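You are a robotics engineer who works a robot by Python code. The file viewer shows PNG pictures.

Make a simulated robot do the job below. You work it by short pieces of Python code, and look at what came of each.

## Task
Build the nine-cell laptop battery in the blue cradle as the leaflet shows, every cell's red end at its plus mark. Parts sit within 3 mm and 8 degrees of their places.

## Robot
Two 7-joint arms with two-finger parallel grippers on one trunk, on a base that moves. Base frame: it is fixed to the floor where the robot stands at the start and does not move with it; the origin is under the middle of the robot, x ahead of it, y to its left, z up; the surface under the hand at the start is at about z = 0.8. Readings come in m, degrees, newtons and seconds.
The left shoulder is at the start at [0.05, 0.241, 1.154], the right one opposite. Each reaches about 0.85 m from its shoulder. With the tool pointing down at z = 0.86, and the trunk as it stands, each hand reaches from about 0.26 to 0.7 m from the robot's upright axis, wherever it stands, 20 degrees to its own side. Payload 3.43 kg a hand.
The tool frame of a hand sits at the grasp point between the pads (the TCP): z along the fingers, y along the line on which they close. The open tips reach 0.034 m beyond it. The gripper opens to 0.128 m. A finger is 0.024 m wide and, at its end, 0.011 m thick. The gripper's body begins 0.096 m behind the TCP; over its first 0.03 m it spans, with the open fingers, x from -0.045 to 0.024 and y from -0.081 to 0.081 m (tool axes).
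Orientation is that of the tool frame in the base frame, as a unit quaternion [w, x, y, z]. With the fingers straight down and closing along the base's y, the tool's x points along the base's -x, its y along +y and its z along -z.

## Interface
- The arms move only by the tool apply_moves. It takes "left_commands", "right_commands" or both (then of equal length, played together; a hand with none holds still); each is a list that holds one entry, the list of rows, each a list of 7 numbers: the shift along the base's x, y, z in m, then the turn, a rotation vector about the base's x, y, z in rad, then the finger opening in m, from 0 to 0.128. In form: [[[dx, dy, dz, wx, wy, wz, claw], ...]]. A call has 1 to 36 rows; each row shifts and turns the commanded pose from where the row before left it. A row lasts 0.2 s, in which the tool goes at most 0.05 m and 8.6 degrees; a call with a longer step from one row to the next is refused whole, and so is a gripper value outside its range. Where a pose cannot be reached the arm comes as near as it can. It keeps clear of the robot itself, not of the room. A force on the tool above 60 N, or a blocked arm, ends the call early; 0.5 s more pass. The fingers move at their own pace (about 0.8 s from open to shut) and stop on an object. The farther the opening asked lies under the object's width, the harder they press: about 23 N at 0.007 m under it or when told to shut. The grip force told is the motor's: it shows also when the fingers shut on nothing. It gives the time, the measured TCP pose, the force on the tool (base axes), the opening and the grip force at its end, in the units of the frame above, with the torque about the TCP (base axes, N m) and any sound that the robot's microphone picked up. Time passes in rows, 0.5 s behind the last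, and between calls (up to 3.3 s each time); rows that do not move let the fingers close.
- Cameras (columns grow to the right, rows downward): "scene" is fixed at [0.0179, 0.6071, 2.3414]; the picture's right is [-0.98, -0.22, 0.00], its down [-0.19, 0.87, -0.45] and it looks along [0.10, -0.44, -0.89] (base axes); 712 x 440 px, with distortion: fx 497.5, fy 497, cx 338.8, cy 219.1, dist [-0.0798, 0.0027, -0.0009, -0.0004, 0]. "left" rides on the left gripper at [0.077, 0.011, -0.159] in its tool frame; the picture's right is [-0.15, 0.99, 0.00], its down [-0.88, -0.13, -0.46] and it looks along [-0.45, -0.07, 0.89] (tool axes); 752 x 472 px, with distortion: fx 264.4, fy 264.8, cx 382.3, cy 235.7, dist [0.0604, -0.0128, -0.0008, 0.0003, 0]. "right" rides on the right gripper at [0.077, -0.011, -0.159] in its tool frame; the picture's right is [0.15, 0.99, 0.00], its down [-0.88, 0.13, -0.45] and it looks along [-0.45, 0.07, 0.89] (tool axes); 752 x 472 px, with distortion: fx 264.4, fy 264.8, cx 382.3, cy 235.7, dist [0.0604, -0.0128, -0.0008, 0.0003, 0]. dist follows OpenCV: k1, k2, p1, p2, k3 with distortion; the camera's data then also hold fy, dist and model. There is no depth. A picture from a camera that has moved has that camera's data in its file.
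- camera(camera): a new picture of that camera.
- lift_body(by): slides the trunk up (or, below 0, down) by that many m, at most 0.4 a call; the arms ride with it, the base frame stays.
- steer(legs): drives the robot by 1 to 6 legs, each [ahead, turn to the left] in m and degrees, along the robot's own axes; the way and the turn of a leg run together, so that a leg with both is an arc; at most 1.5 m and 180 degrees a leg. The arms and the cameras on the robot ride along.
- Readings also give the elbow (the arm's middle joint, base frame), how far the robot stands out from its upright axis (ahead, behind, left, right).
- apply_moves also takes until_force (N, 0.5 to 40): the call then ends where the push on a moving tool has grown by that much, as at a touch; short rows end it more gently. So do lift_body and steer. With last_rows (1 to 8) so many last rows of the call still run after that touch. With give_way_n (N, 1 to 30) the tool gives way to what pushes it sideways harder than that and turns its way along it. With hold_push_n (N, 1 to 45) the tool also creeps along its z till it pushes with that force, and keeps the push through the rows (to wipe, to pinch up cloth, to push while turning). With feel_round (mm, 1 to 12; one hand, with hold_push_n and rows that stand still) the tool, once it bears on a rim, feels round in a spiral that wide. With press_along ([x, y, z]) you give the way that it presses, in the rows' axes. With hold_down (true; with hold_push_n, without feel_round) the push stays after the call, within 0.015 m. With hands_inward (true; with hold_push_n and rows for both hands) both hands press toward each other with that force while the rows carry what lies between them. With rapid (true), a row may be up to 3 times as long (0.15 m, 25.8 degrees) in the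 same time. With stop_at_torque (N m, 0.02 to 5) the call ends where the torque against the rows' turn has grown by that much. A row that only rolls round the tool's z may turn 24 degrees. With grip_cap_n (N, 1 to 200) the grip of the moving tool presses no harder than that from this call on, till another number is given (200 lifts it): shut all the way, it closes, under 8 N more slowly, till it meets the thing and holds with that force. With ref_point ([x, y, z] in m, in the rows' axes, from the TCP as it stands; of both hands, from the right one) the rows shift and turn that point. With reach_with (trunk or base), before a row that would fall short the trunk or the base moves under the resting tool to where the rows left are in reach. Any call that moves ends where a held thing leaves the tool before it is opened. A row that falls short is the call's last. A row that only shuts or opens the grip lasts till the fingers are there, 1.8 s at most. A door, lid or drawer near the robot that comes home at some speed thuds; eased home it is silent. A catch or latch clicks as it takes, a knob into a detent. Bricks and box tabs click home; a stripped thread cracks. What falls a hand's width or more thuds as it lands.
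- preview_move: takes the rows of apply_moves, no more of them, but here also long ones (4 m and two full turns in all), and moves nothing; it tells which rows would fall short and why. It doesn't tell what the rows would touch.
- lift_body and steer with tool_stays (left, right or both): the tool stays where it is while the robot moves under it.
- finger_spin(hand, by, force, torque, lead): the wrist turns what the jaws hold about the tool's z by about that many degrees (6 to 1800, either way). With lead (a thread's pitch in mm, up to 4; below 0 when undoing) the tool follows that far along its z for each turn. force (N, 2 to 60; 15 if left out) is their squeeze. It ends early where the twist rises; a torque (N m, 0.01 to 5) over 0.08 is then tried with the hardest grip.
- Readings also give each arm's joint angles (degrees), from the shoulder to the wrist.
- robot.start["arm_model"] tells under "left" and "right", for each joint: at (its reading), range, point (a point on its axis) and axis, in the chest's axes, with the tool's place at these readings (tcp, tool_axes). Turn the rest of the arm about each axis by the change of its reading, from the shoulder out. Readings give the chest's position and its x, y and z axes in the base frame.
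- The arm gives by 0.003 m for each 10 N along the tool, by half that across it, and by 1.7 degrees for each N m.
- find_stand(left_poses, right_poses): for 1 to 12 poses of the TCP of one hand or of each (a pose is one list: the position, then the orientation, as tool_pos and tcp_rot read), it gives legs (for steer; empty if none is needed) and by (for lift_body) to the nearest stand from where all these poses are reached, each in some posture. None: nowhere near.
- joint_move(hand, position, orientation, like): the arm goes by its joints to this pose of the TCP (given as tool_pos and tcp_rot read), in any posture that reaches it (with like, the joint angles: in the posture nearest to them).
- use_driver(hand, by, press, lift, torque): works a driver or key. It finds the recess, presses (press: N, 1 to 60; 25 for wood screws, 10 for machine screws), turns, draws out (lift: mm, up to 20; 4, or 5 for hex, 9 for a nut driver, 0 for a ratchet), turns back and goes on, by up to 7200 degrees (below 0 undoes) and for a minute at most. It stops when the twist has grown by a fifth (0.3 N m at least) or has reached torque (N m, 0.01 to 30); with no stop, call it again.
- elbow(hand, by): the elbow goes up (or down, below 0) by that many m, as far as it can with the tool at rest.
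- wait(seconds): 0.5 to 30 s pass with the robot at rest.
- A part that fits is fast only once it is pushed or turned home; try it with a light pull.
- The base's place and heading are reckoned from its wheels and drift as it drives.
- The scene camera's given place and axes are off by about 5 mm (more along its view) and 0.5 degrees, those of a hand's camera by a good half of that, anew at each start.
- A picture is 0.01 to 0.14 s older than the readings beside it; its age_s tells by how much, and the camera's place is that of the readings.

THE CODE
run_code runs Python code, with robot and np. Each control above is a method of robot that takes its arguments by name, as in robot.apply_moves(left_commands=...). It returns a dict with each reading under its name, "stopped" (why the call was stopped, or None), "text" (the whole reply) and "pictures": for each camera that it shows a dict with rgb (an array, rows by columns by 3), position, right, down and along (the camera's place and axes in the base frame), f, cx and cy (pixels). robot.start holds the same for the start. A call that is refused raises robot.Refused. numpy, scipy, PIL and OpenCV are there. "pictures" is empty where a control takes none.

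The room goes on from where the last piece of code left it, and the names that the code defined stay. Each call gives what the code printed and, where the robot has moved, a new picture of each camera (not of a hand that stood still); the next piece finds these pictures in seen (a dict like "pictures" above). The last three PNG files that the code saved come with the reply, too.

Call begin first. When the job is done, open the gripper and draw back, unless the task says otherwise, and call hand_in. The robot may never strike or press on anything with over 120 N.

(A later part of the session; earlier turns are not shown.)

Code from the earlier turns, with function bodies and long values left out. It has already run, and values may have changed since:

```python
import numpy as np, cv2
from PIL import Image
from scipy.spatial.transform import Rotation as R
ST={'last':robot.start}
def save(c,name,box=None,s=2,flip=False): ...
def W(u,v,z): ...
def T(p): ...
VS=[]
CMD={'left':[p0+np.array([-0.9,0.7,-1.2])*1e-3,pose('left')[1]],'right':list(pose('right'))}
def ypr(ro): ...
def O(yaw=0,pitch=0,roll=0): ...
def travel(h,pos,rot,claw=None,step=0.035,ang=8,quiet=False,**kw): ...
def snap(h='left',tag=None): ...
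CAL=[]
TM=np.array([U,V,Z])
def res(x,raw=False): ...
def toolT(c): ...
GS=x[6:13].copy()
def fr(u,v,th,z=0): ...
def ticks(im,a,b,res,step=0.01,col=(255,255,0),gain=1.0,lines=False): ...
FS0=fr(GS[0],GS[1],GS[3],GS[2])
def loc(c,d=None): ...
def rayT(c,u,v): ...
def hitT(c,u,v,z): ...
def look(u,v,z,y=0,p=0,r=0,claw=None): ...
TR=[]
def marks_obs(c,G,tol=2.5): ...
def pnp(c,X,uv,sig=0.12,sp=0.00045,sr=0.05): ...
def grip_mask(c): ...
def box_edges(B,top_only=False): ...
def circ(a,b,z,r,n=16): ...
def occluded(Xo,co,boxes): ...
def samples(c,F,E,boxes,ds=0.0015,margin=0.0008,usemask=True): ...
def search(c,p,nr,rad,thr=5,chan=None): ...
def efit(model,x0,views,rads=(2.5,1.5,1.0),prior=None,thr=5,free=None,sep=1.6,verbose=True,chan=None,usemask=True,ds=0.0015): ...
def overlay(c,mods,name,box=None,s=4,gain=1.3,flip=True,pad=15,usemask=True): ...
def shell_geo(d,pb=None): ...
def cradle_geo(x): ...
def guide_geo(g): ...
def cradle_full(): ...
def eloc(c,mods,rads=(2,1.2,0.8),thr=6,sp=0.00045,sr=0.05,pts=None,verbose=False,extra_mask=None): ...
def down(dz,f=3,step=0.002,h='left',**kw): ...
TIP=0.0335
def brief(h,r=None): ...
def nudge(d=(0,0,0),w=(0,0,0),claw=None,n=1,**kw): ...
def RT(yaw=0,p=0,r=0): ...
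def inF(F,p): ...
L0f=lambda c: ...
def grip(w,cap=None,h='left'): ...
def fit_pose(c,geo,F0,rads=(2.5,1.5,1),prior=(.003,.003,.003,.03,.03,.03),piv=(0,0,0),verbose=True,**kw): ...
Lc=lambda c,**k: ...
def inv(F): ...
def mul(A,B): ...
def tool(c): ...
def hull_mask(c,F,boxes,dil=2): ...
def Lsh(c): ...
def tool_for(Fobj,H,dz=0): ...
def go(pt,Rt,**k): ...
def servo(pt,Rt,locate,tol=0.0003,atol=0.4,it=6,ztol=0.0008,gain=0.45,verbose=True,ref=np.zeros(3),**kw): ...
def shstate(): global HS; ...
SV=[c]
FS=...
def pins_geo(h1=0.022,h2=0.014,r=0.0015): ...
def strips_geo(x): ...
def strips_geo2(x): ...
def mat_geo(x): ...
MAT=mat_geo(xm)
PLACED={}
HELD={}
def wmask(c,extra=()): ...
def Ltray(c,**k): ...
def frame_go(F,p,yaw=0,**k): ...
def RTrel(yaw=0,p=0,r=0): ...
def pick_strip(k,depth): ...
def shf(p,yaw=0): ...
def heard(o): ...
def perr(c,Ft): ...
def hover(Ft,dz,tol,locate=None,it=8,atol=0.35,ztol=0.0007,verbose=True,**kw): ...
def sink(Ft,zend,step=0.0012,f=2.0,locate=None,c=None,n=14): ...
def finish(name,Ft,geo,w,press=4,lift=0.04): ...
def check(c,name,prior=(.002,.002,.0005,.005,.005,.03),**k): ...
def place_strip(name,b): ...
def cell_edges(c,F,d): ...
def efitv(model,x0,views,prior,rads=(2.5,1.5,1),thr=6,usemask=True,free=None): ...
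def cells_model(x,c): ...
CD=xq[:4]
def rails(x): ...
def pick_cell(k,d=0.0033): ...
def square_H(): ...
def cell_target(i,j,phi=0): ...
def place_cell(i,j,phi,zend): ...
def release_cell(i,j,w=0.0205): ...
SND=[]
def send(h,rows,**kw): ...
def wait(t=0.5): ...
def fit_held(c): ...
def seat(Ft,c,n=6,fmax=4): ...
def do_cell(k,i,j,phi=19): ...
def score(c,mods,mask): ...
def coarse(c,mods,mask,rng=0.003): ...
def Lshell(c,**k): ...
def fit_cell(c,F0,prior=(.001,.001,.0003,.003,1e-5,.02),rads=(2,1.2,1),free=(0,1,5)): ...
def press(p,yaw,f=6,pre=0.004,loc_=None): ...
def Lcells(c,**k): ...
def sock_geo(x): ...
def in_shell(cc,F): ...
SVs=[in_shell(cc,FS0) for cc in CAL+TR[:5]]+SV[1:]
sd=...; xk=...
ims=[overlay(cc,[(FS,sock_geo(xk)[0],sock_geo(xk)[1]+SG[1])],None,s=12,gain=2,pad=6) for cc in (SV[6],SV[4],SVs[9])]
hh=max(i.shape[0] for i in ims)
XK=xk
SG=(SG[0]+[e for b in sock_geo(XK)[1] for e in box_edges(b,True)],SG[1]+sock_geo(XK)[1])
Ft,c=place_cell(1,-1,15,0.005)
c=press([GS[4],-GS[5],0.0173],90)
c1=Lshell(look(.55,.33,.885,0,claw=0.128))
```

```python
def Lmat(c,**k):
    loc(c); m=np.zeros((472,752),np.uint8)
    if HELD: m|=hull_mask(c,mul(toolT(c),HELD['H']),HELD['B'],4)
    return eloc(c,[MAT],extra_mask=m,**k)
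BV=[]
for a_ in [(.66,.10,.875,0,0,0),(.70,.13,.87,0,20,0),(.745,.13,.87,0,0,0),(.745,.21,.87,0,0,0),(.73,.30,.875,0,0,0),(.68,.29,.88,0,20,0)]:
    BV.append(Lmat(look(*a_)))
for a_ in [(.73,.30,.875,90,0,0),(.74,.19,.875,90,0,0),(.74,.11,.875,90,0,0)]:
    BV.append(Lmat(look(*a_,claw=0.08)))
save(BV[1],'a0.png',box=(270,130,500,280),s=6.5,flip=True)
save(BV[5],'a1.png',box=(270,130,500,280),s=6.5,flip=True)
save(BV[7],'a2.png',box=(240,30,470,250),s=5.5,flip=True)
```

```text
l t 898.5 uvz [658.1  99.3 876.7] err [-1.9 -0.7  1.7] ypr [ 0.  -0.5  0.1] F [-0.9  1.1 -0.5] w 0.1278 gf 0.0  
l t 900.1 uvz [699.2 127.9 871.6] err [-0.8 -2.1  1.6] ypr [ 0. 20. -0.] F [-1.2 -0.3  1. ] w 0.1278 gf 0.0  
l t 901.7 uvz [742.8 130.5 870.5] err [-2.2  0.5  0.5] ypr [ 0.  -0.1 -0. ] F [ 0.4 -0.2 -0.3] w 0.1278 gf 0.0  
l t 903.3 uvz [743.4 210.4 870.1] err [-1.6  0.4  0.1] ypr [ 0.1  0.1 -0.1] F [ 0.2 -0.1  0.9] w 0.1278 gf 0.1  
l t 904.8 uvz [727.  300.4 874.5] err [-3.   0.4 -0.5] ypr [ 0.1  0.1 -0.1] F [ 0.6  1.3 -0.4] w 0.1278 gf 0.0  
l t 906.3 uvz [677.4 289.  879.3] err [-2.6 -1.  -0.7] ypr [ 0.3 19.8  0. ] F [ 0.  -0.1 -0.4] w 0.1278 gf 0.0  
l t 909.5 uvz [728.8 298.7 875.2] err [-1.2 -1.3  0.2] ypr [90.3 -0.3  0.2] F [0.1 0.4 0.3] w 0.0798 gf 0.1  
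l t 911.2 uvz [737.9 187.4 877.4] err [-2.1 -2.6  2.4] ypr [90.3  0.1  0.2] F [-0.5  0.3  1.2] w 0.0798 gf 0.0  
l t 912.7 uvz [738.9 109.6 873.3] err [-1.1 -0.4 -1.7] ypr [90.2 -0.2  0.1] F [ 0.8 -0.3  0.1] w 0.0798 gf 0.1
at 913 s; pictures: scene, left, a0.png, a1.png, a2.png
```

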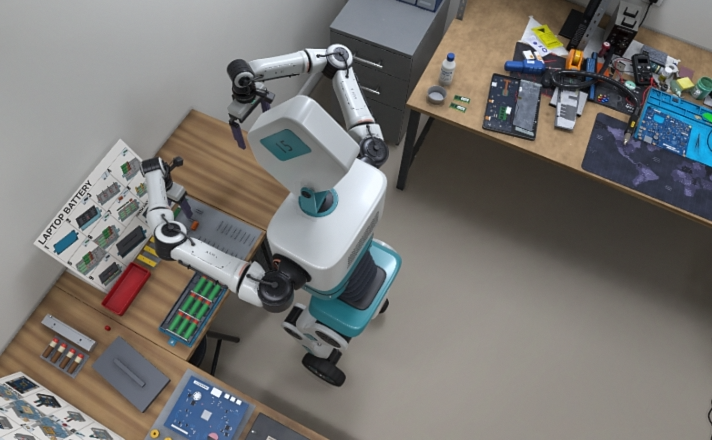

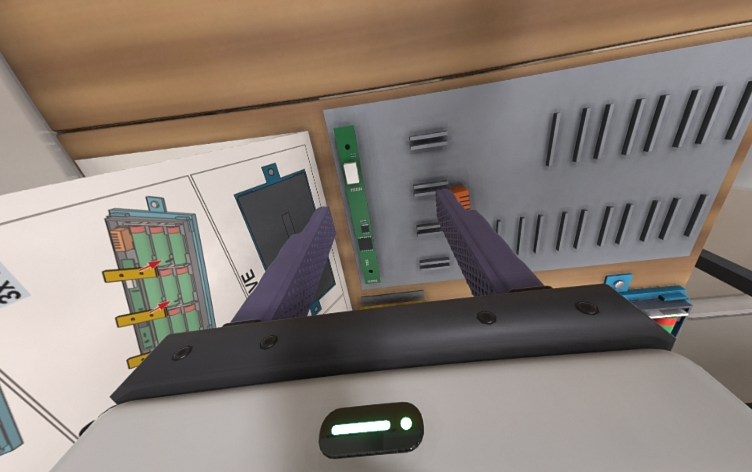

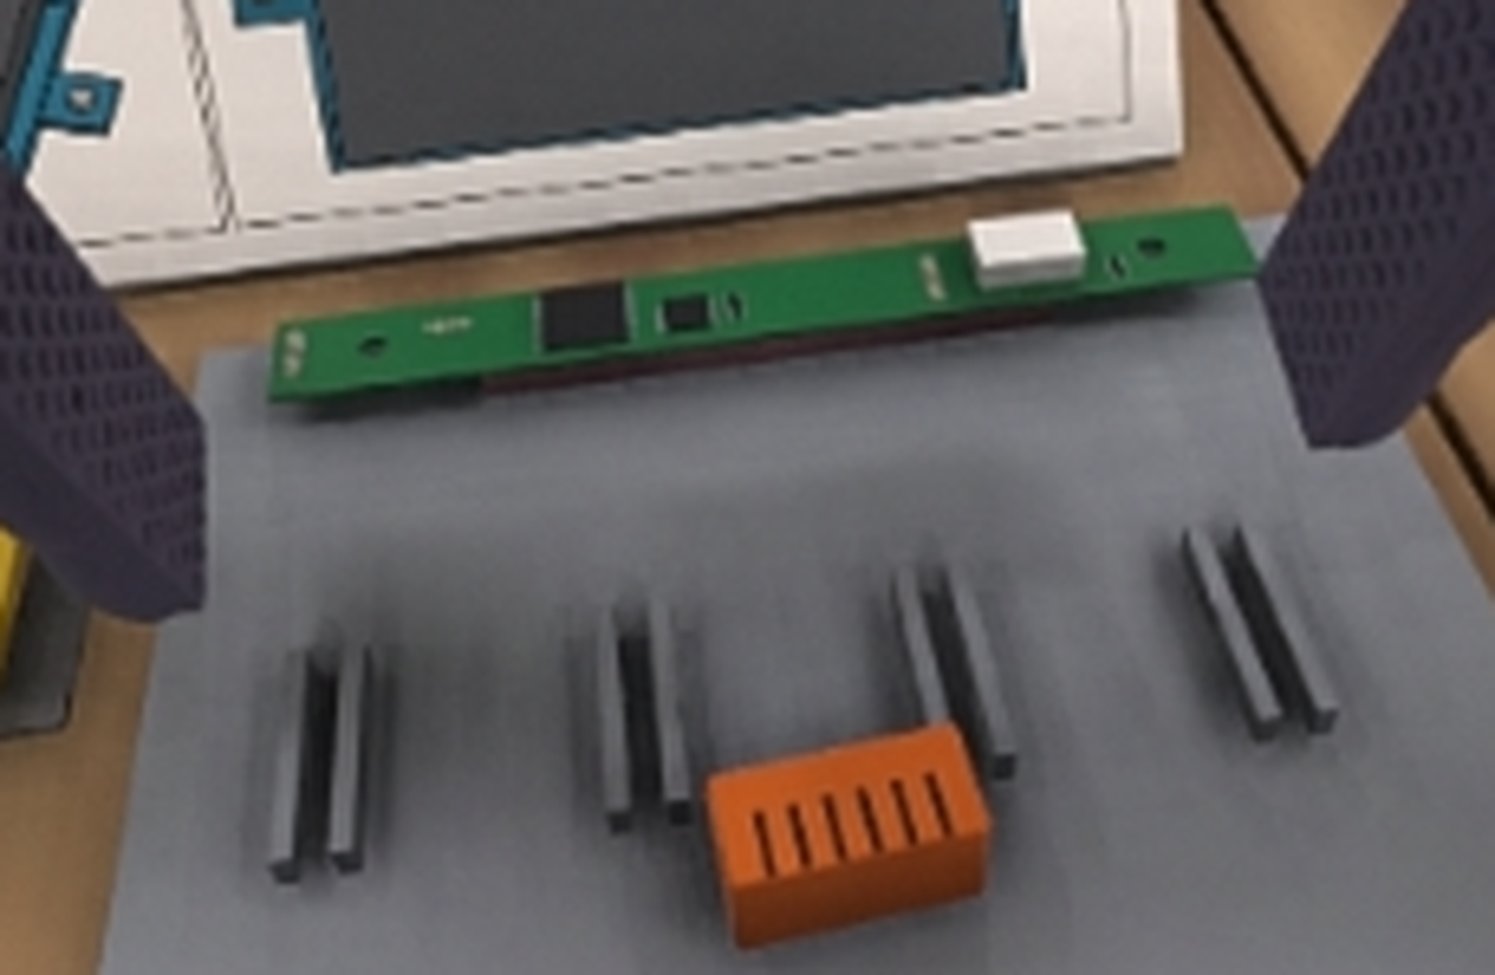

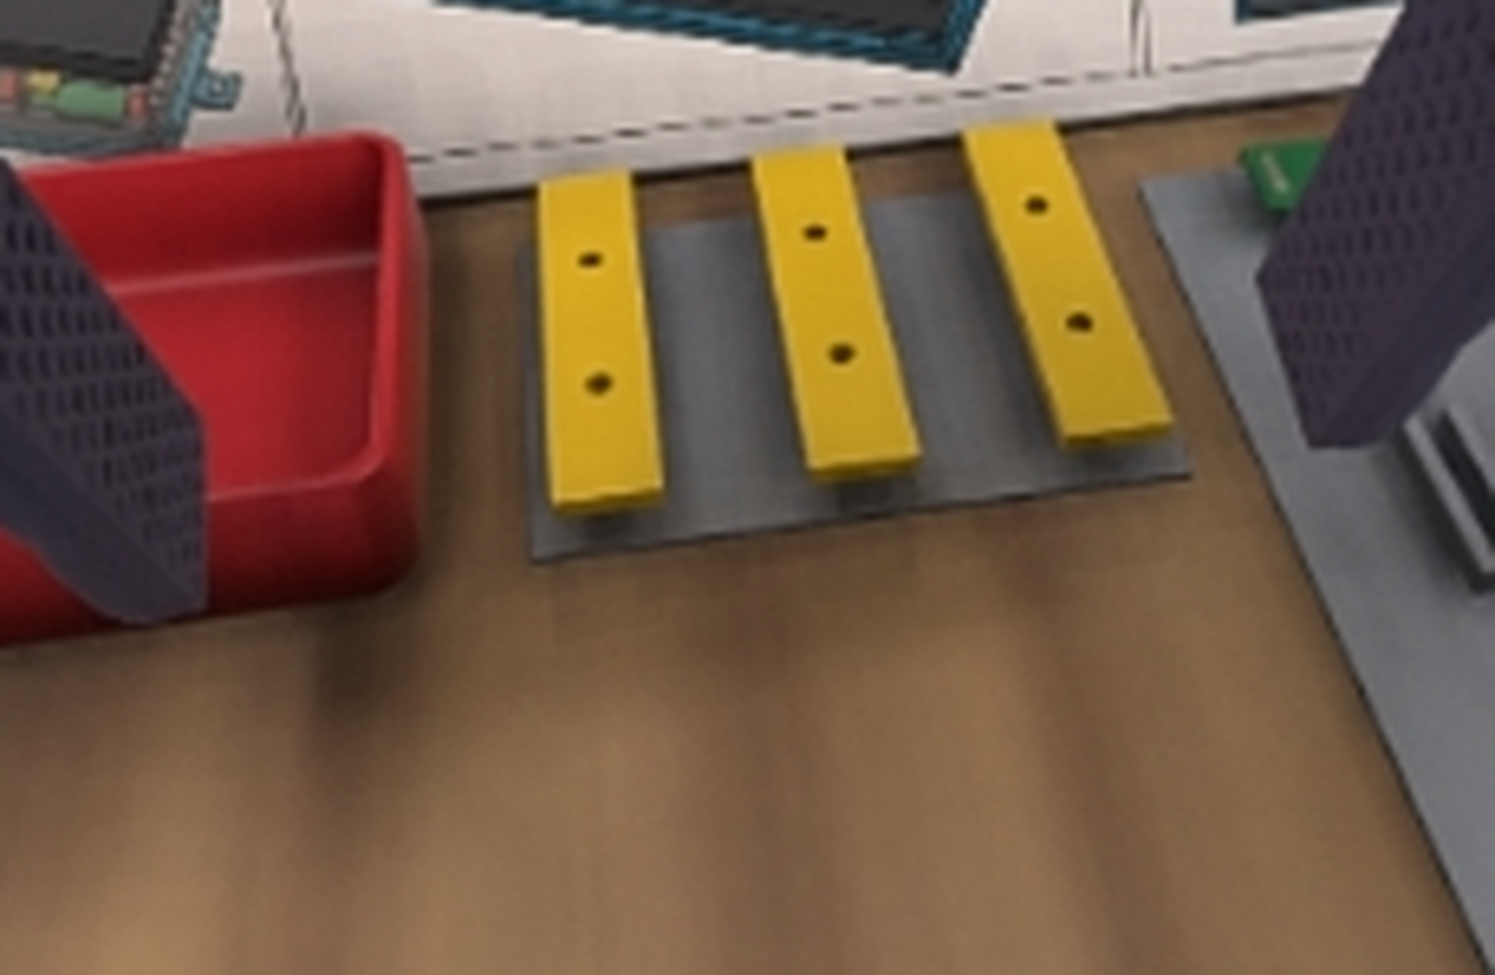

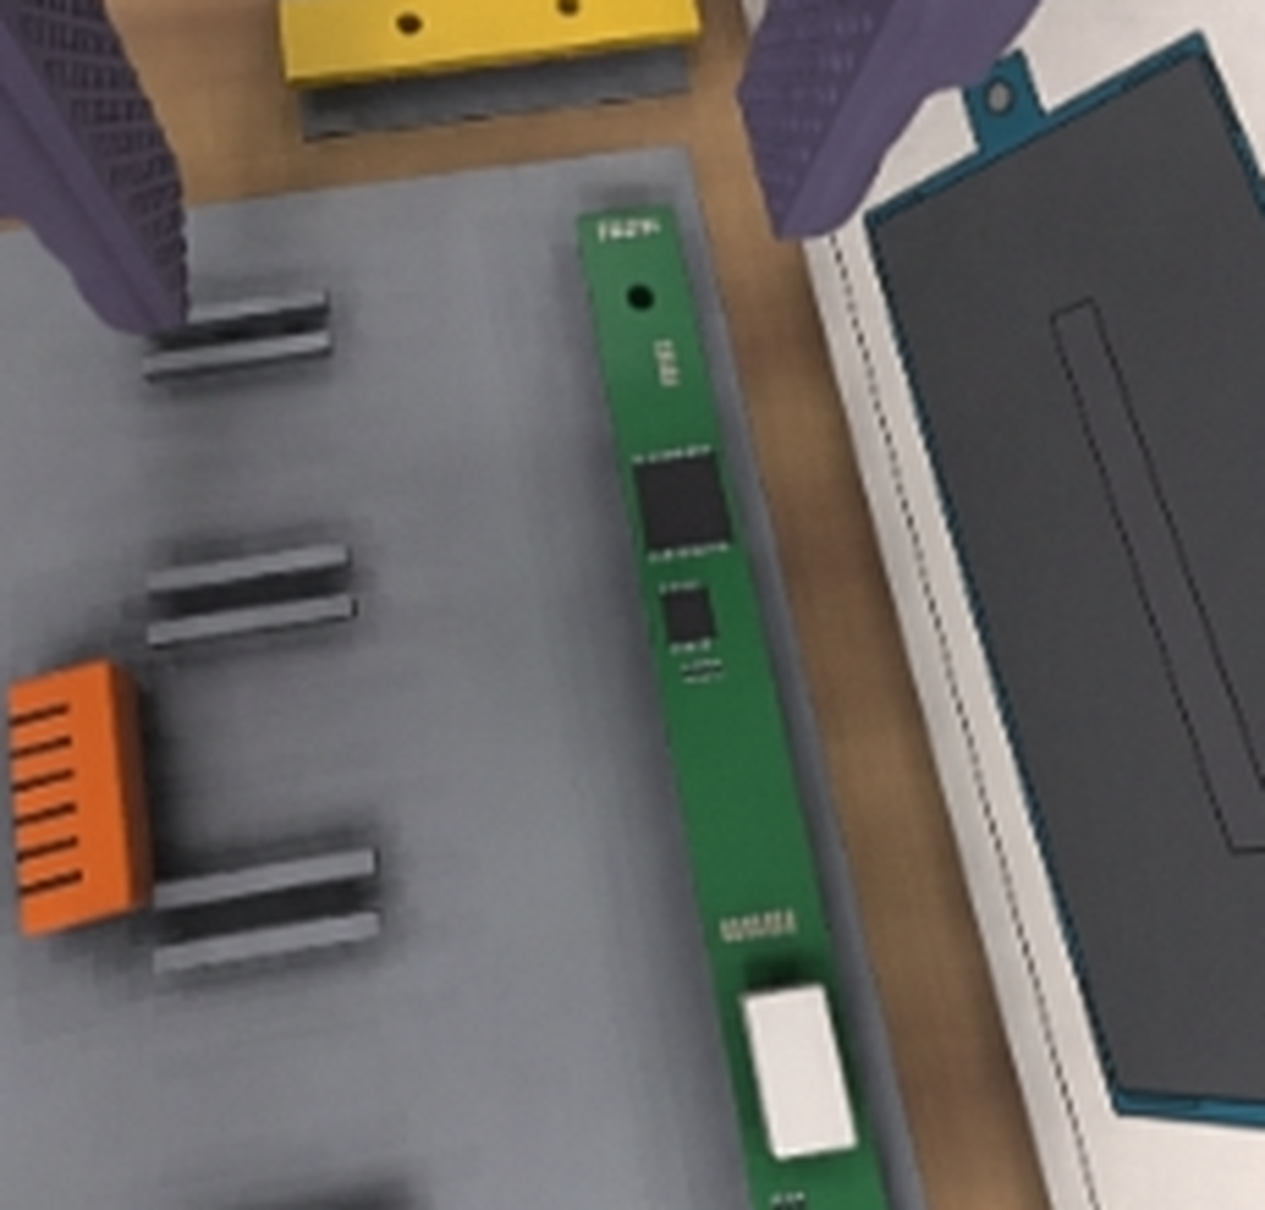

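```python
def board_geo(d):
    ha,hb,t,hp,hr,wa,wb0,wb1,wh=d
    B=[(-ha,ha,-hb,hb,-t,0),(-wa,wa,wb0,wb1,0,wh)]
    return box_edges(B[0])+box_edges(B[1])+circ(0,hp,0,hr,10)+circ(0,-hp,0,hr,10),B
def board_m(x): return (fr(x[0],x[1],x[3],x[2]),*board_geo(x[4:]))
VB=BV[:4]+BV[6:]+TR[1:6]
def darkc(c,u,v,r=4):
    im=c['rgb'].astype(float)[...,1]; u0,v0=int(round(u)),int(round(v)); w=im[v0-r:v0+r+1,u0-r:u0+r+1]; bg=np.percentile(w,70); ww=np.clip(bg*0.8-w,0,None); yy,xx=np.mgrid[-r:r+1,-r:r+1]
    return u0+(xx*ww).sum()/ww.sum(),v0+(yy*ww).sum()/ww.sum()
def triT(obs):
    A=np.zeros((3,3));b=np.zeros(3)
    for c,u,v in obs:
        r=rayT(c,u,v);M=np.eye(3)-np.outer(r,r);A+=M;b+=M@c['pc']
    return np.linalg.solve(A,b)
def fl(u,v,box,s): return (box[2]-u/s-0.5,box[3]-v/s-0.5)
h1=triT([(BV[1],*darkc(BV[1],*fl(373,346,(270,130,500,280),6.5))),(BV[7],*darkc(BV[7],*fl(640,297,(240,30,470,250),5.5)))]); print(h1)
h2=hitT(BV[1],*darkc(BV[1],*fl(1152,246,(270,130,500,280),6.5)),h1[2]); print(h2)
m=(h1+h2)/2
xb,sd=efit(board_m,[m[0],m[1],m[2],GS[3],.008,.0745,.0016,.06,.002,.005,-.0495,-.0335,.006],VB,rads=(2,1.5,1,1),sep=0);print((xb*1e3).round(2),(sd*1e3).round(2))
overlay(BV[1],[board_m(xb)],'a0.png',s=9,gain=1.2)
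def conn_geo(d): B=(-d[0],d[0],-d[1],d[1],0,d[2]); return box_edges(B),[B]
def conn_m(x): return (fr(x[0],x[1],x[3],x[2]),*conn_geo(x[4:]))
p=hitT(BV[1],*fl(848,803,(270,130,500,280),6.5),0.817); print(p)
xo,sd=efit(conn_m,[p[0],p[1],0.803,GS[3],.007,.015,.014],BV[:3]+BV[7:]+TR,rads=(2.5,1.5,1,1));print((xo*1e3).round(2),(sd*1e3).round(2))
overlay(BV[0],[conn_m(xo)],'a1.png',s=12,gain=1.2)
def bar_geo(d):
    ha,hb,t,hp,hr=d; B=(-ha,ha,-hb,hb,-t,0); return box_edges(B)+circ(hp,0,0,hr,10)+circ(-hp,0,0,hr,10),[B]
def bars_m(x):
    E=[];B=[]
    for k in range(3):
        e,b=bar_geo(x[2:7]); F=fr(x[7+3*k],x[8+3*k],x[9+3*k],x[0])
        E+=[(tuple(inF(F,p)),tuple(inF(F,q))) for p,q in e]; b=b[0]; B.append((F[0][0]+b[0]+3e-4,F[0][0]+b[1]-3e-4,F[0][1]+b[2]+6e-4,F[0][1]+b[3]-6e-4,x[0]+b[4],x[0]))
    return fr(0,0,0),E,B
bx=(270,130,500,280); zb=triT([(BV[5],*fl(1079,322,bx,6.5)),(BV[7],*fl(408,23,(240,30,470,250),5.5))]); print(zb)
cs=[(hitT(BV[5],*fl(*a_,bx,6.5),zb[2])+hitT(BV[5],*fl(*b_,bx,6.5),zb[2]))/2 for a_,b_ in(((1079,322),(1036,205)),((842,353),(815,232)),((599,383),(590,260)))]
xy,sd=efit(bars_m,np.r_[zb[2],0,.035,.008,.003,.014,.0018,np.array([[p[0],p[1],GS[3]] for p in cs]).ravel()],BV[2:8],rads=(2,1.5,1,1),sep=0);print((xy*1e3).round(2),(sd*1e3).round(2))
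overlay(BV[6],[bars_m(xy)],'a2.png',s=9,gain=1.2)
```

```text
[0.76306375 0.18194462 0.81260781]
[0.76144489 0.06176143 0.81260781]
n 3801 med px 0.188
[761.9  121.93 812.43 -12.15   7.91  74.96   0.03  60.04   1.96   4.97 -48.11 -32.17   5.44] [0.02 0.02 0.03 0.23 0.01 0.03 0.03 0.05 0.04 0.03 0.05 0.06 0.08]
[0.67352855 0.12503229 0.817     ]
n 400 med px 0.17
[673.33 125.23 802.55  70.51   6.82  14.96  15.04] [0.03 0.03 0.14 2.64 0.03 0.03 0.16]
[0.73222997 0.23514234 0.81511811]
n 3192 med px 0.189
[815.98  -0.    35.58   7.95   0.    14.     1.8  746.48 234.8  -12.63 746.98 271.6  -12.06 747.37 308.44 -11.48] [ 0.03 10.    0.02  0.01  0.03 10.   10.    0.03  0.01  0.46  0.04  0.01  0.62  0.07  0.02  0.66]
at 913 s; pictures: a0.png, a1.png, a2.png
```

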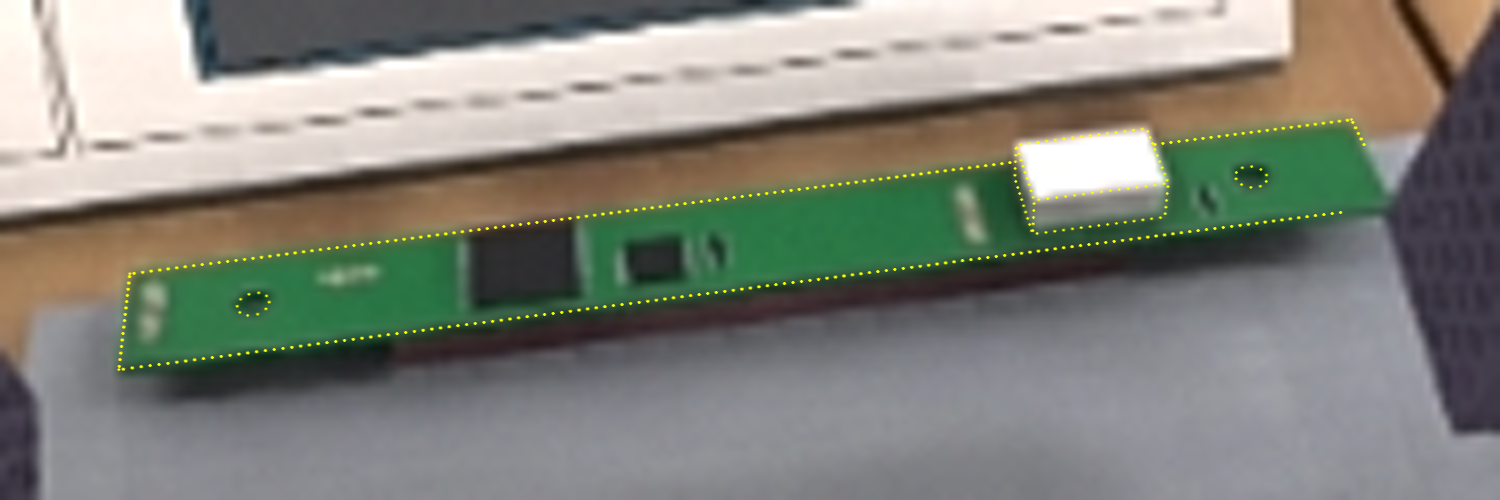

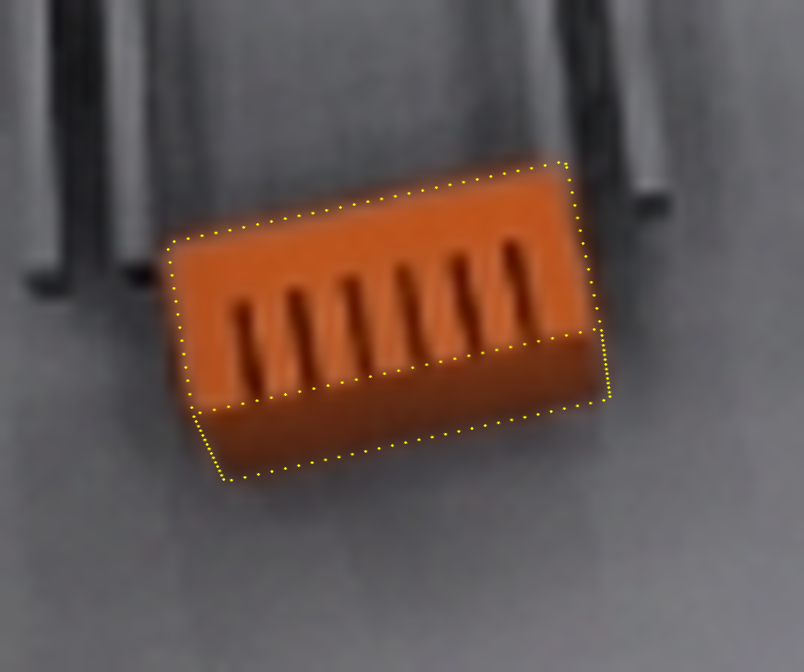

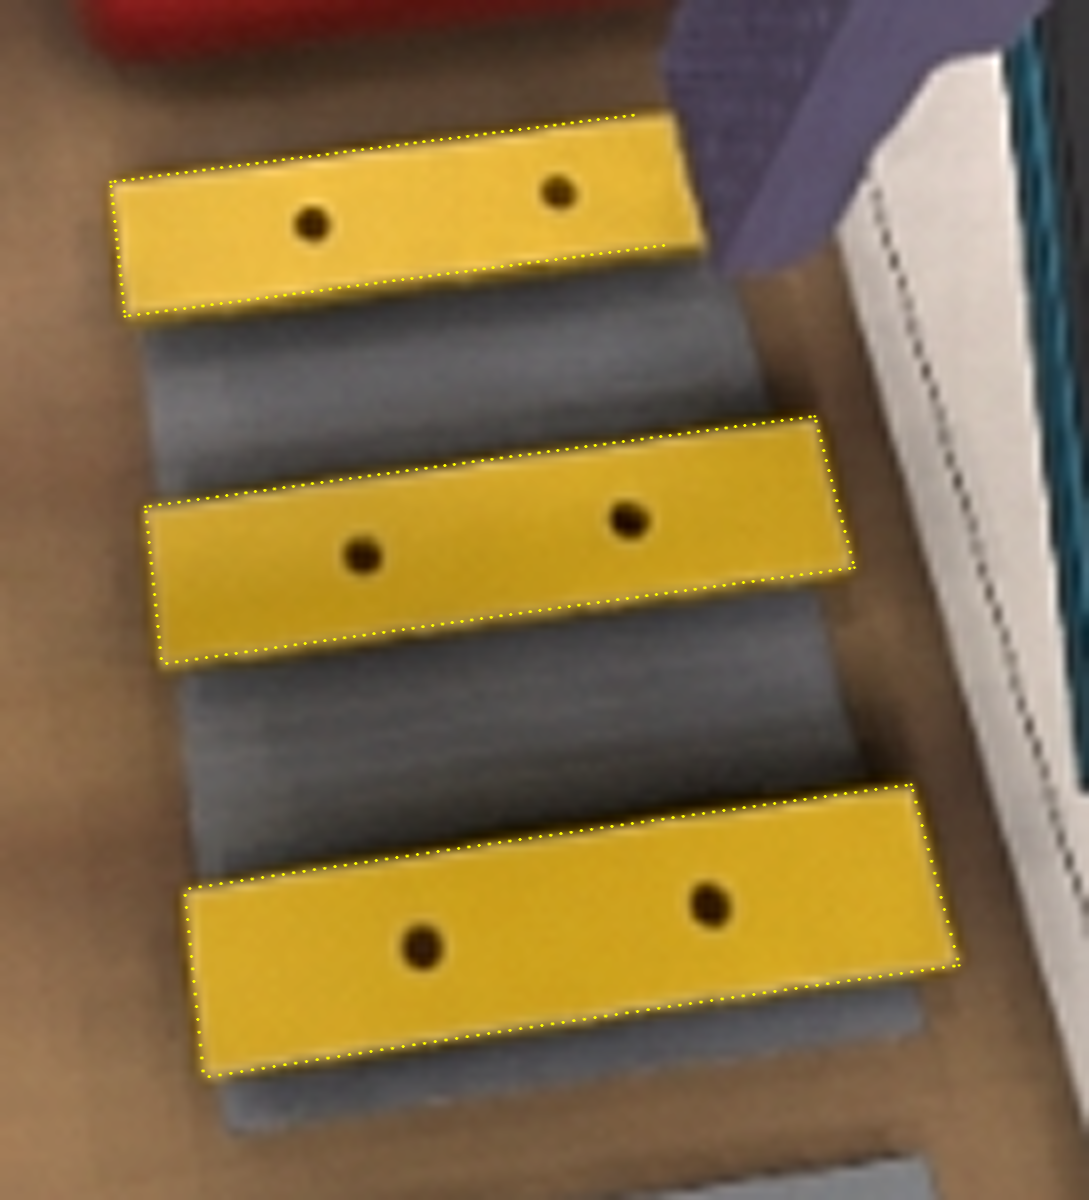

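```python
def find_orange(c):
    im=c['rgb'].astype(float); r,g,b=im[...,0],im[...,1],im[...,2]
    m=(r>120)&(g>0.3*r)&(g<0.56*r)&(b<0.25*r)
    n,lab,st,cen=cv2.connectedComponentsWithStats(m.astype(np.uint8)); out=[]
    for i in range(1,n):
        if st[i,4]>120:
            X=hitT(c,*cen[i],0.815)
            if .55<X[0]<.78 and 0<X[1]<.25: out.append((X*1e3).round(1)[:2].tolist())
    return out
for cc in VS[-45:]:
    if 'pc' in cc:
        o=find_orange(cc)
        if o: print(cc['id'],(T(cc['tp'])*1e3).round(0),o)
print(SND)
save(VS[BV[0]['id']-1],'a0.png',s=2,flip=True); save(BV[0],'a1.png',s=2,flip=True)
```

```text
513 [510.  84. 860.] [[635.0, 84.4]]
514 [513.  84. 859.] [[636.3, 84.9]]
515 [513.  83. 843.] [[636.2, 84.9]]
516 [513.  82. 842.] [[636.6, 84.9]]
517 [514.  82. 842.] [[635.4, 85.2]]
518 [512.  83. 894.] [[636.9, 85.1]]
541 [550. 329. 884.] [[634.2, 86.8]]
542 [658.  99. 877.] [[675.2, 126.0]]
543 [699. 128. 871.] [[674.6, 125.6]]
544 [743. 130. 871.] [[676.0, 125.9]]
545 [743. 211. 870.] [[674.9, 126.2]]
546 [727. 300. 874.] [[674.8, 128.1]]
547 [677. 289. 880.] [[673.5, 125.0]]
549 [738. 188. 878.] [[674.8, 124.5]]
[(891.9, ['heard: snap'])]
at 913 s; pictures: a0.png, a1.png
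```

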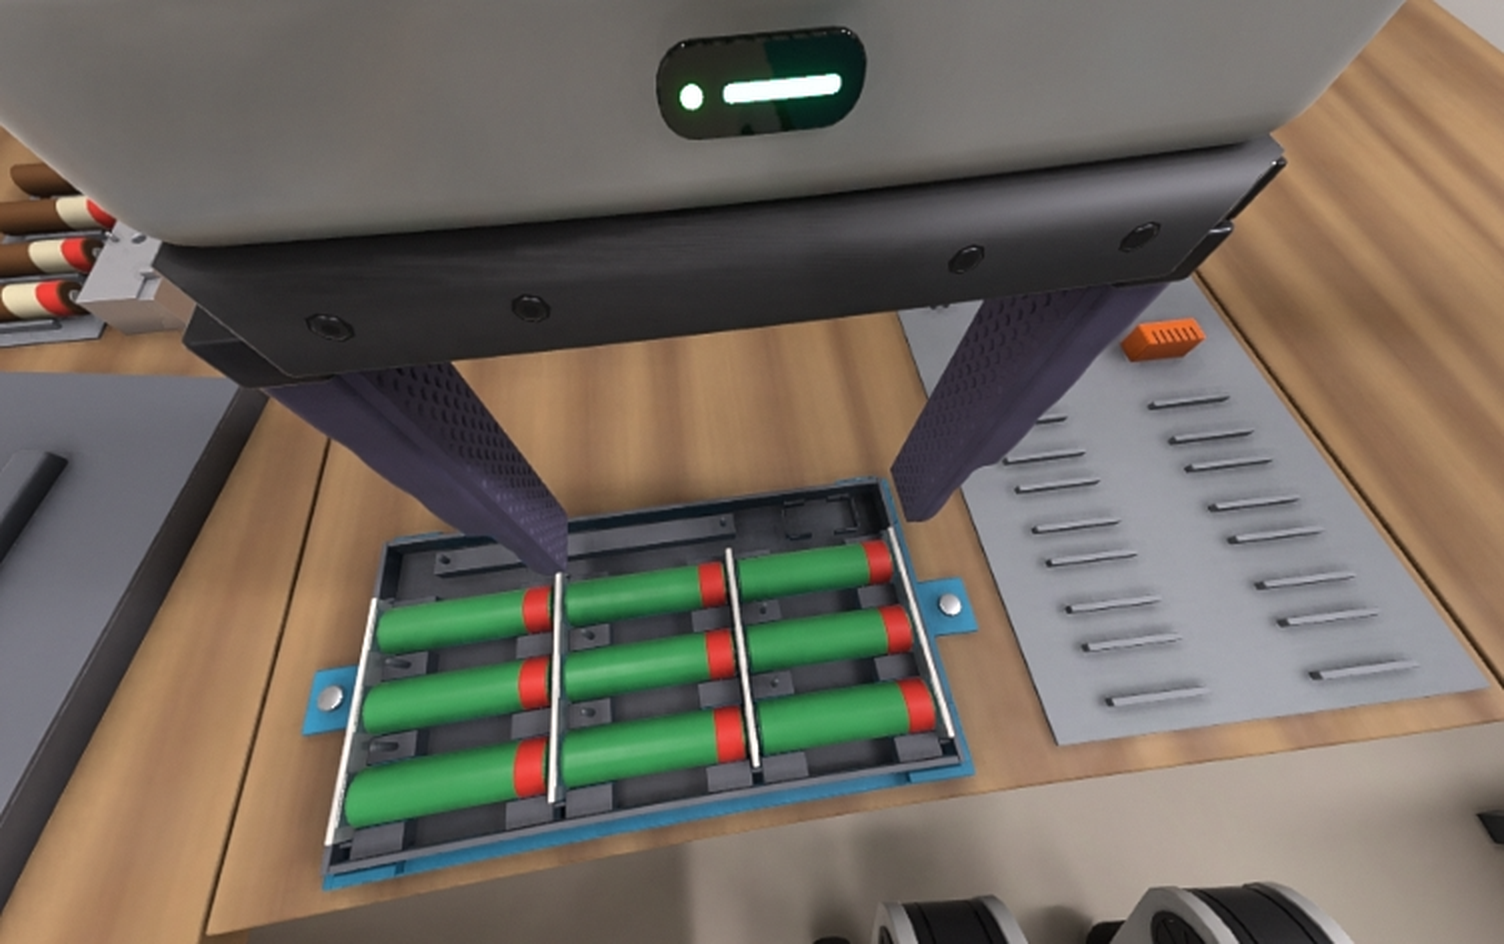

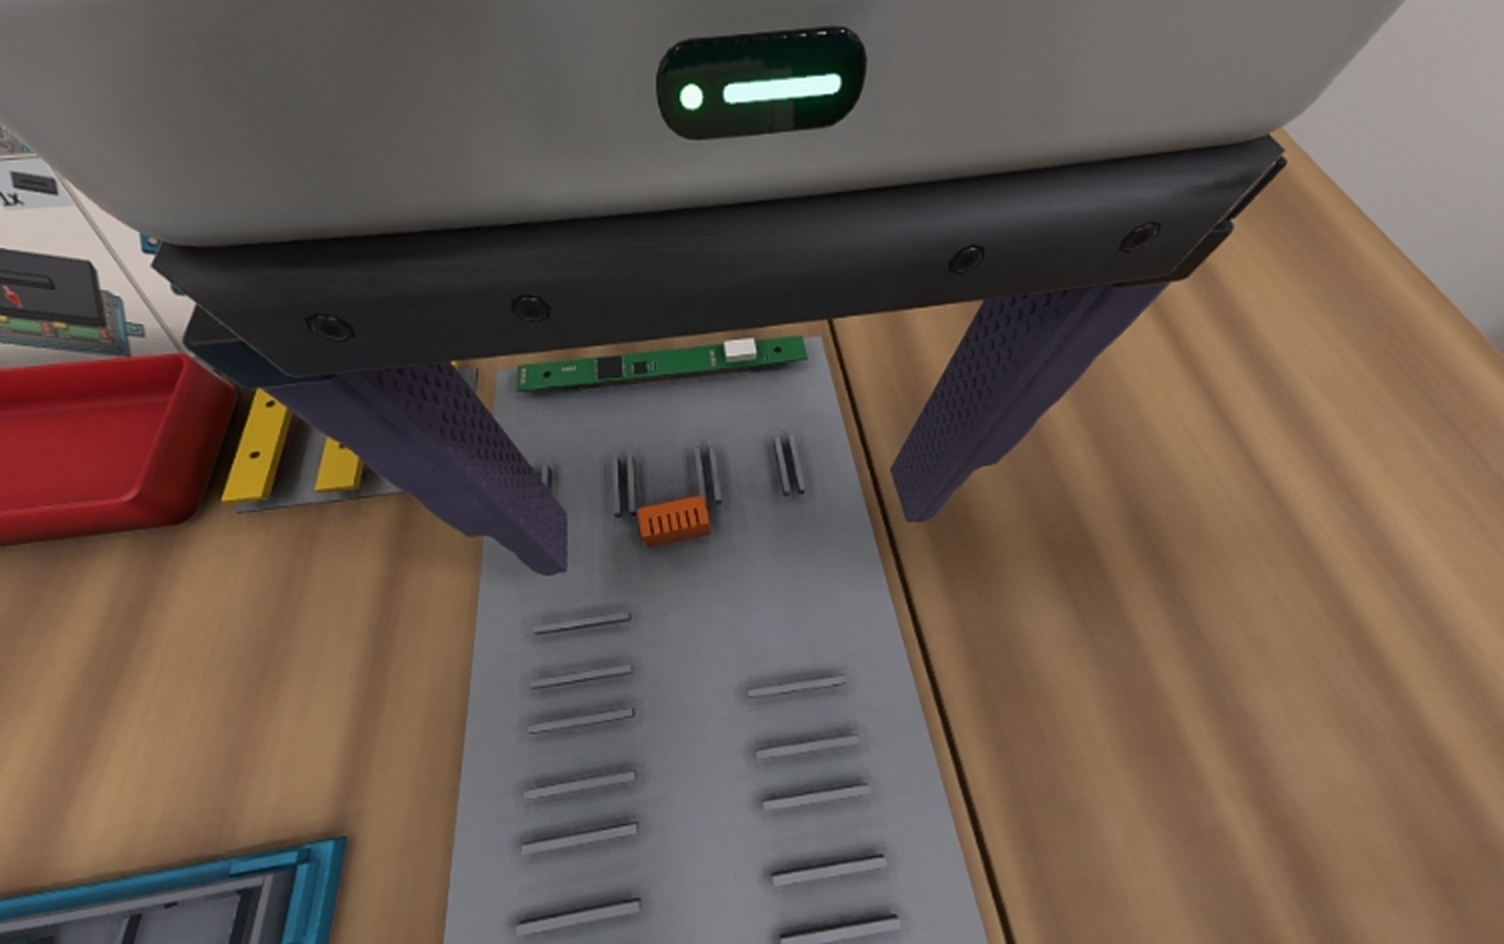

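```python
BD=xb[4:].copy(); BD[2]=0.0016
BG=(box_edges(board_geo(BD)[1][0],True)+box_edges(board_geo(BD)[1][1],True)+circ(0,BD[3],0,BD[4],10)+circ(0,-BD[3],0,BD[4],10),board_geo(BD)[1])
FB=fr(xb[0],xb[1],xb[3],xb[2]); bw=(BD[6]+BD[7])/2
print(ST['last']['left_joint angles'],ST['last']['chest position'])
def prevpath(pts):
    p,r=CMD['left']; rows=[]
    for pt,Rt in pts:
        pos=W(*pt); rot=R.from_matrix(TM.T@Rt); a=ypr(r); b=ypr(rot); n=int(max(1,np.ceil(np.linalg.norm(pos-p)/0.06),np.ceil(np.linalg.norm(b-a)/20))); p0=p
        for i in range(1,n+1):
            q=p0+(pos-p0)*i/n; ro=O(*(a+(b-a)*i/n)); rows.append([*map(float,q-p),*map(float,(ro*r.inv()).as_rotvec()),0.03]); p,r=q,ro
    print(len(rows),robot.preview_move(left_commands=[rows])['text'])
pg=inF(FB,[0,bw,0.002+TIP])
prevpath([(pg+[0,0,.03],FB[1]@RTrel(90)),(pg,FB[1]@RTrel(90))])
prevpath([(np.array([.66,.15,.89]),FB[1]@RTrel(90)),(np.array([.66,.15,.89]),FB[1]@RTrel(270)),(pg+[0,0,.03],FB[1]@RTrel(270)),(pg,FB[1]@RTrel(270))])
```

```text
[95.0, 9.1, -112.5, 51.5, -72.1, 76.3, -45.8] [0.144, 0.0252, 1.1559]
2 every row is in reach
15 every row is in reach
at 913 s; pictures: scene
```

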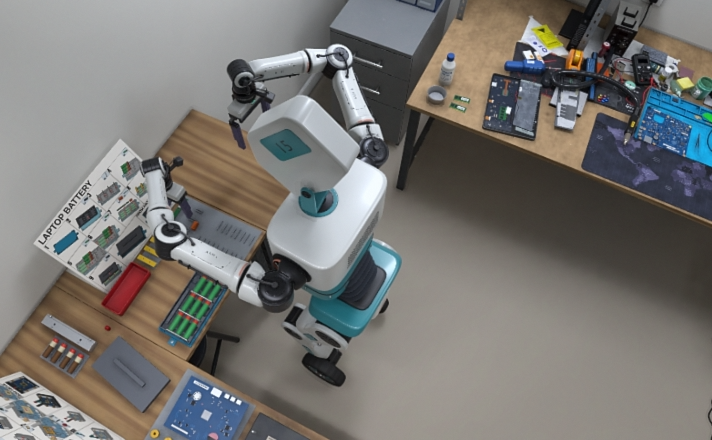

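```python
def Lobj(F,G,extra=()):
    def f(c,**k):
        loc(c); m=np.zeros((472,752),np.uint8); mods=[MAT,(F,*G)]+list(extra)
        coarse(c,mods,m); return eloc(c,mods,rads=(1.2,0.8),**k)
    return f
def fit_flat(c,G,F0,prior=(.002,.002,.0003,.002,.002,.03),free=(0,1,5),rads=(2,1.2,.8),piv=(0,0,0),**k):
    piv=np.array(piv,float)
    def md(x):
        Rn=F0[1]@R.from_rotvec(x[3:]).as_matrix(); return ((F0[0]+F0[1]@(piv+x[:3])-Rn@piv,Rn),*G)
    x,sd=efit(md,np.zeros(6),c if isinstance(c,list) else [c],rads=rads,prior=prior,free=free,verbose=False,**k)
    print('  fit d',(x[:3]*1e3).round(2),np.degrees(x[3:]).round(2),'sd',(sd[:3]*1e3).round(2),np.degrees(sd[3:]).round(2))
    return md(x)[0]
travel('left',W(.66,.15,.89),O(90),claw=0.018); travel('left',W(.66,.15,.89),O(269.3))
Rg=FB[1]@RTrel(270); pg=inF(FB,[0,bw,0.0022+0.033]); Lb=Lobj(FB,BG)
go(pg+[0,0,0.03],Rg)
c=Lb(loc(snap()),verbose=True); overlay(c,[(FB,*BG),MAT],'a0.png',box=(280,20,500,260),s=6)
c=servo(pg+[0,0,0.008],Rg,Lb,tol=0.001,it=4,ztol=0.0015,verbose=2)
print(ST['last']['left_joint angles'])
```

```text
l t 914.2 uvz [658.8 148.4 891. ] err [-1.2 -1.6  1. ] ypr [90.2 -0.1 -0.2] F [-0.1 -0.7  0. ] w 0.0555 gf 0.2  
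l t 919.7 uvz [660.2 149.3 890.4] err [ 0.2 -0.7  0.4] ypr [269.4  -0.    0.3] F [ 0.  -0.1  0.3] w 0.0178 gf 0.1  
l t 921.1 uvz [759.7  79.2 878. ] err [-1.7 -2.6  0.4] ypr [269.3  -0.2   0.1] F [ 0.3 -0.4  0. ] w 0.0178 gf 0.0  
loc n 543 med 0.11 d [-1.03  0.59  0.42] [0.02 0.08 0.02] tcp [759.72  79.99 878.66] ypr [269.26  -0.06   0.15]
 servo 3 [  1.65   1.75 -23.15] [ 1.78  0.99 -1.96] [-0.03  0.1   0.16] [-0.1   0.13  0.  ] True
[92.4, -3.3, -122.9, 31.4, -60.1, 75.5, 124.4]
at 924 s; pictures: scene, left, a0.png
```

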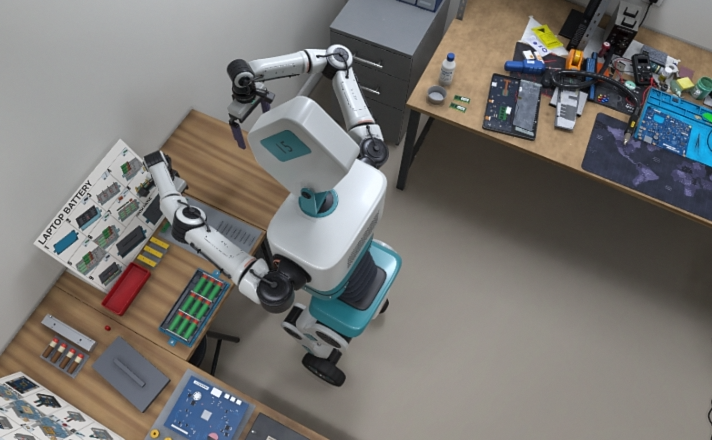

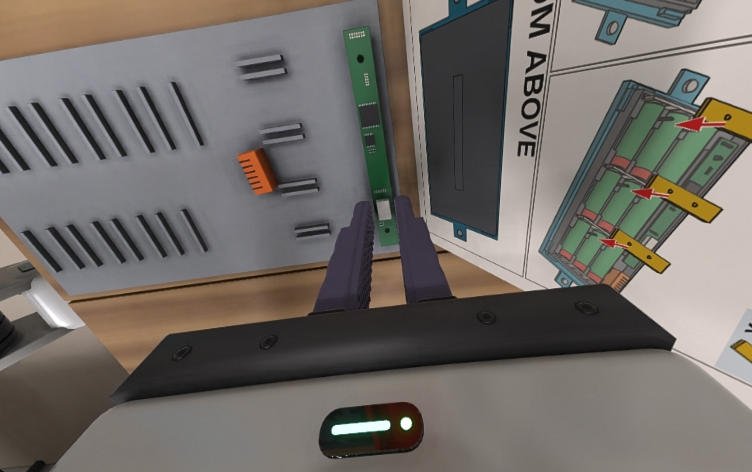

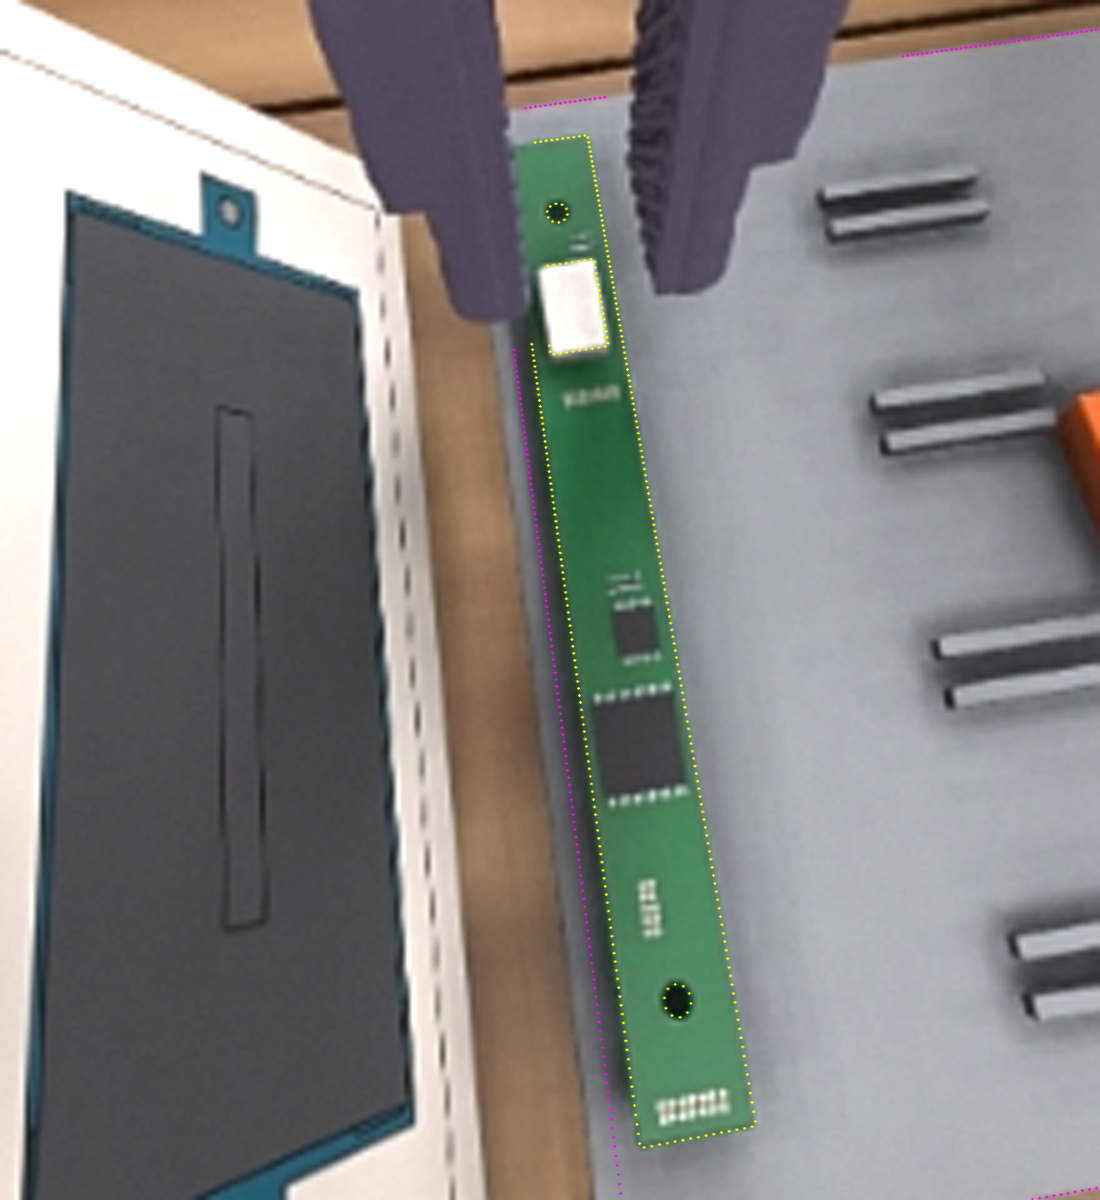

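```python
down(c['pt'][2]-pg[2]-0.0008,2.5,0.002)
c=servo(pg,Rg,Lb,tol=(0.0005,0.001),it=8,ztol=0.0004,verbose=2)
grip(0.0135); grip(0.003,cap=14)
c=Lmat(loc(snap())); F1=fit_flat(c,BG,FB); H=mul(inv(tool(c)),F1); print(H[0]*1e3)
if ST['last']['left_gripper_width']>0.007:
    HELD.update(H=H,B=BG[1]); nudge([0,0,0.012],n=4,until_force=4); brief('left')
    c=Lmat(loc(snap())); F2=fit_flat(c,BG,mul(tool(c),H),free=(0,1,3,5),piv=(0,bw,0),prior=(.002,.002,.001,.05,.002,.03))
    overlay(c,[(F2,*BG)],'a0.png',box=(300,10,470,260),s=6)
```

```text
l t 925.5 uvz [762.8  81.9 849.1] err [-0.9 -1.5  2.4] ypr [269.3  -0.1   0.2] F [ 0.3 -1.6  1.4] w 0.0178 gf 0.0  
 servo 2 [-0.43 -0.11 -1.27] [-0.44 -0.31 -0.14] [-0.08  0.13  0.03] True
l t 928.0 uvz [762.8  82.1 847.2] err [-0.6 -1.2  1.2] ypr [269.3  -0.1   0.2] F [ 0.1 -0.6 -0.2] w 0.0139 gf 0.1  
l t 929.3 uvz [762.8  82.1 847.2] err [-0.6 -1.2  1.2] ypr [269.3  -0.1   0.2] F [-0.2 -0.7 -1. ] w 0.0094 gf 14.9  
  fit d [0.02 0.06 0.  ] [0.   0.   0.02] sd [0.03 0.05 0.  ] [0.   0.   0.04]
[39.90791426 -0.39537237 35.44838426]
l t 931.1 uvz [762.8  84.1 858.7] err [-0.7  0.7  0.7] ypr [269.3  -0.1   0.2] F [ 0.3 -0.4 -0.3] w 0.0094 gf 15.0  
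  fit d [ 0.11 -0.19  0.  ] [0.44 0.   0.  ] sd [0.06 0.1  0.  ] [0.27 0.   0.05]
at 932 s; pictures: scene, left, a0.png
```

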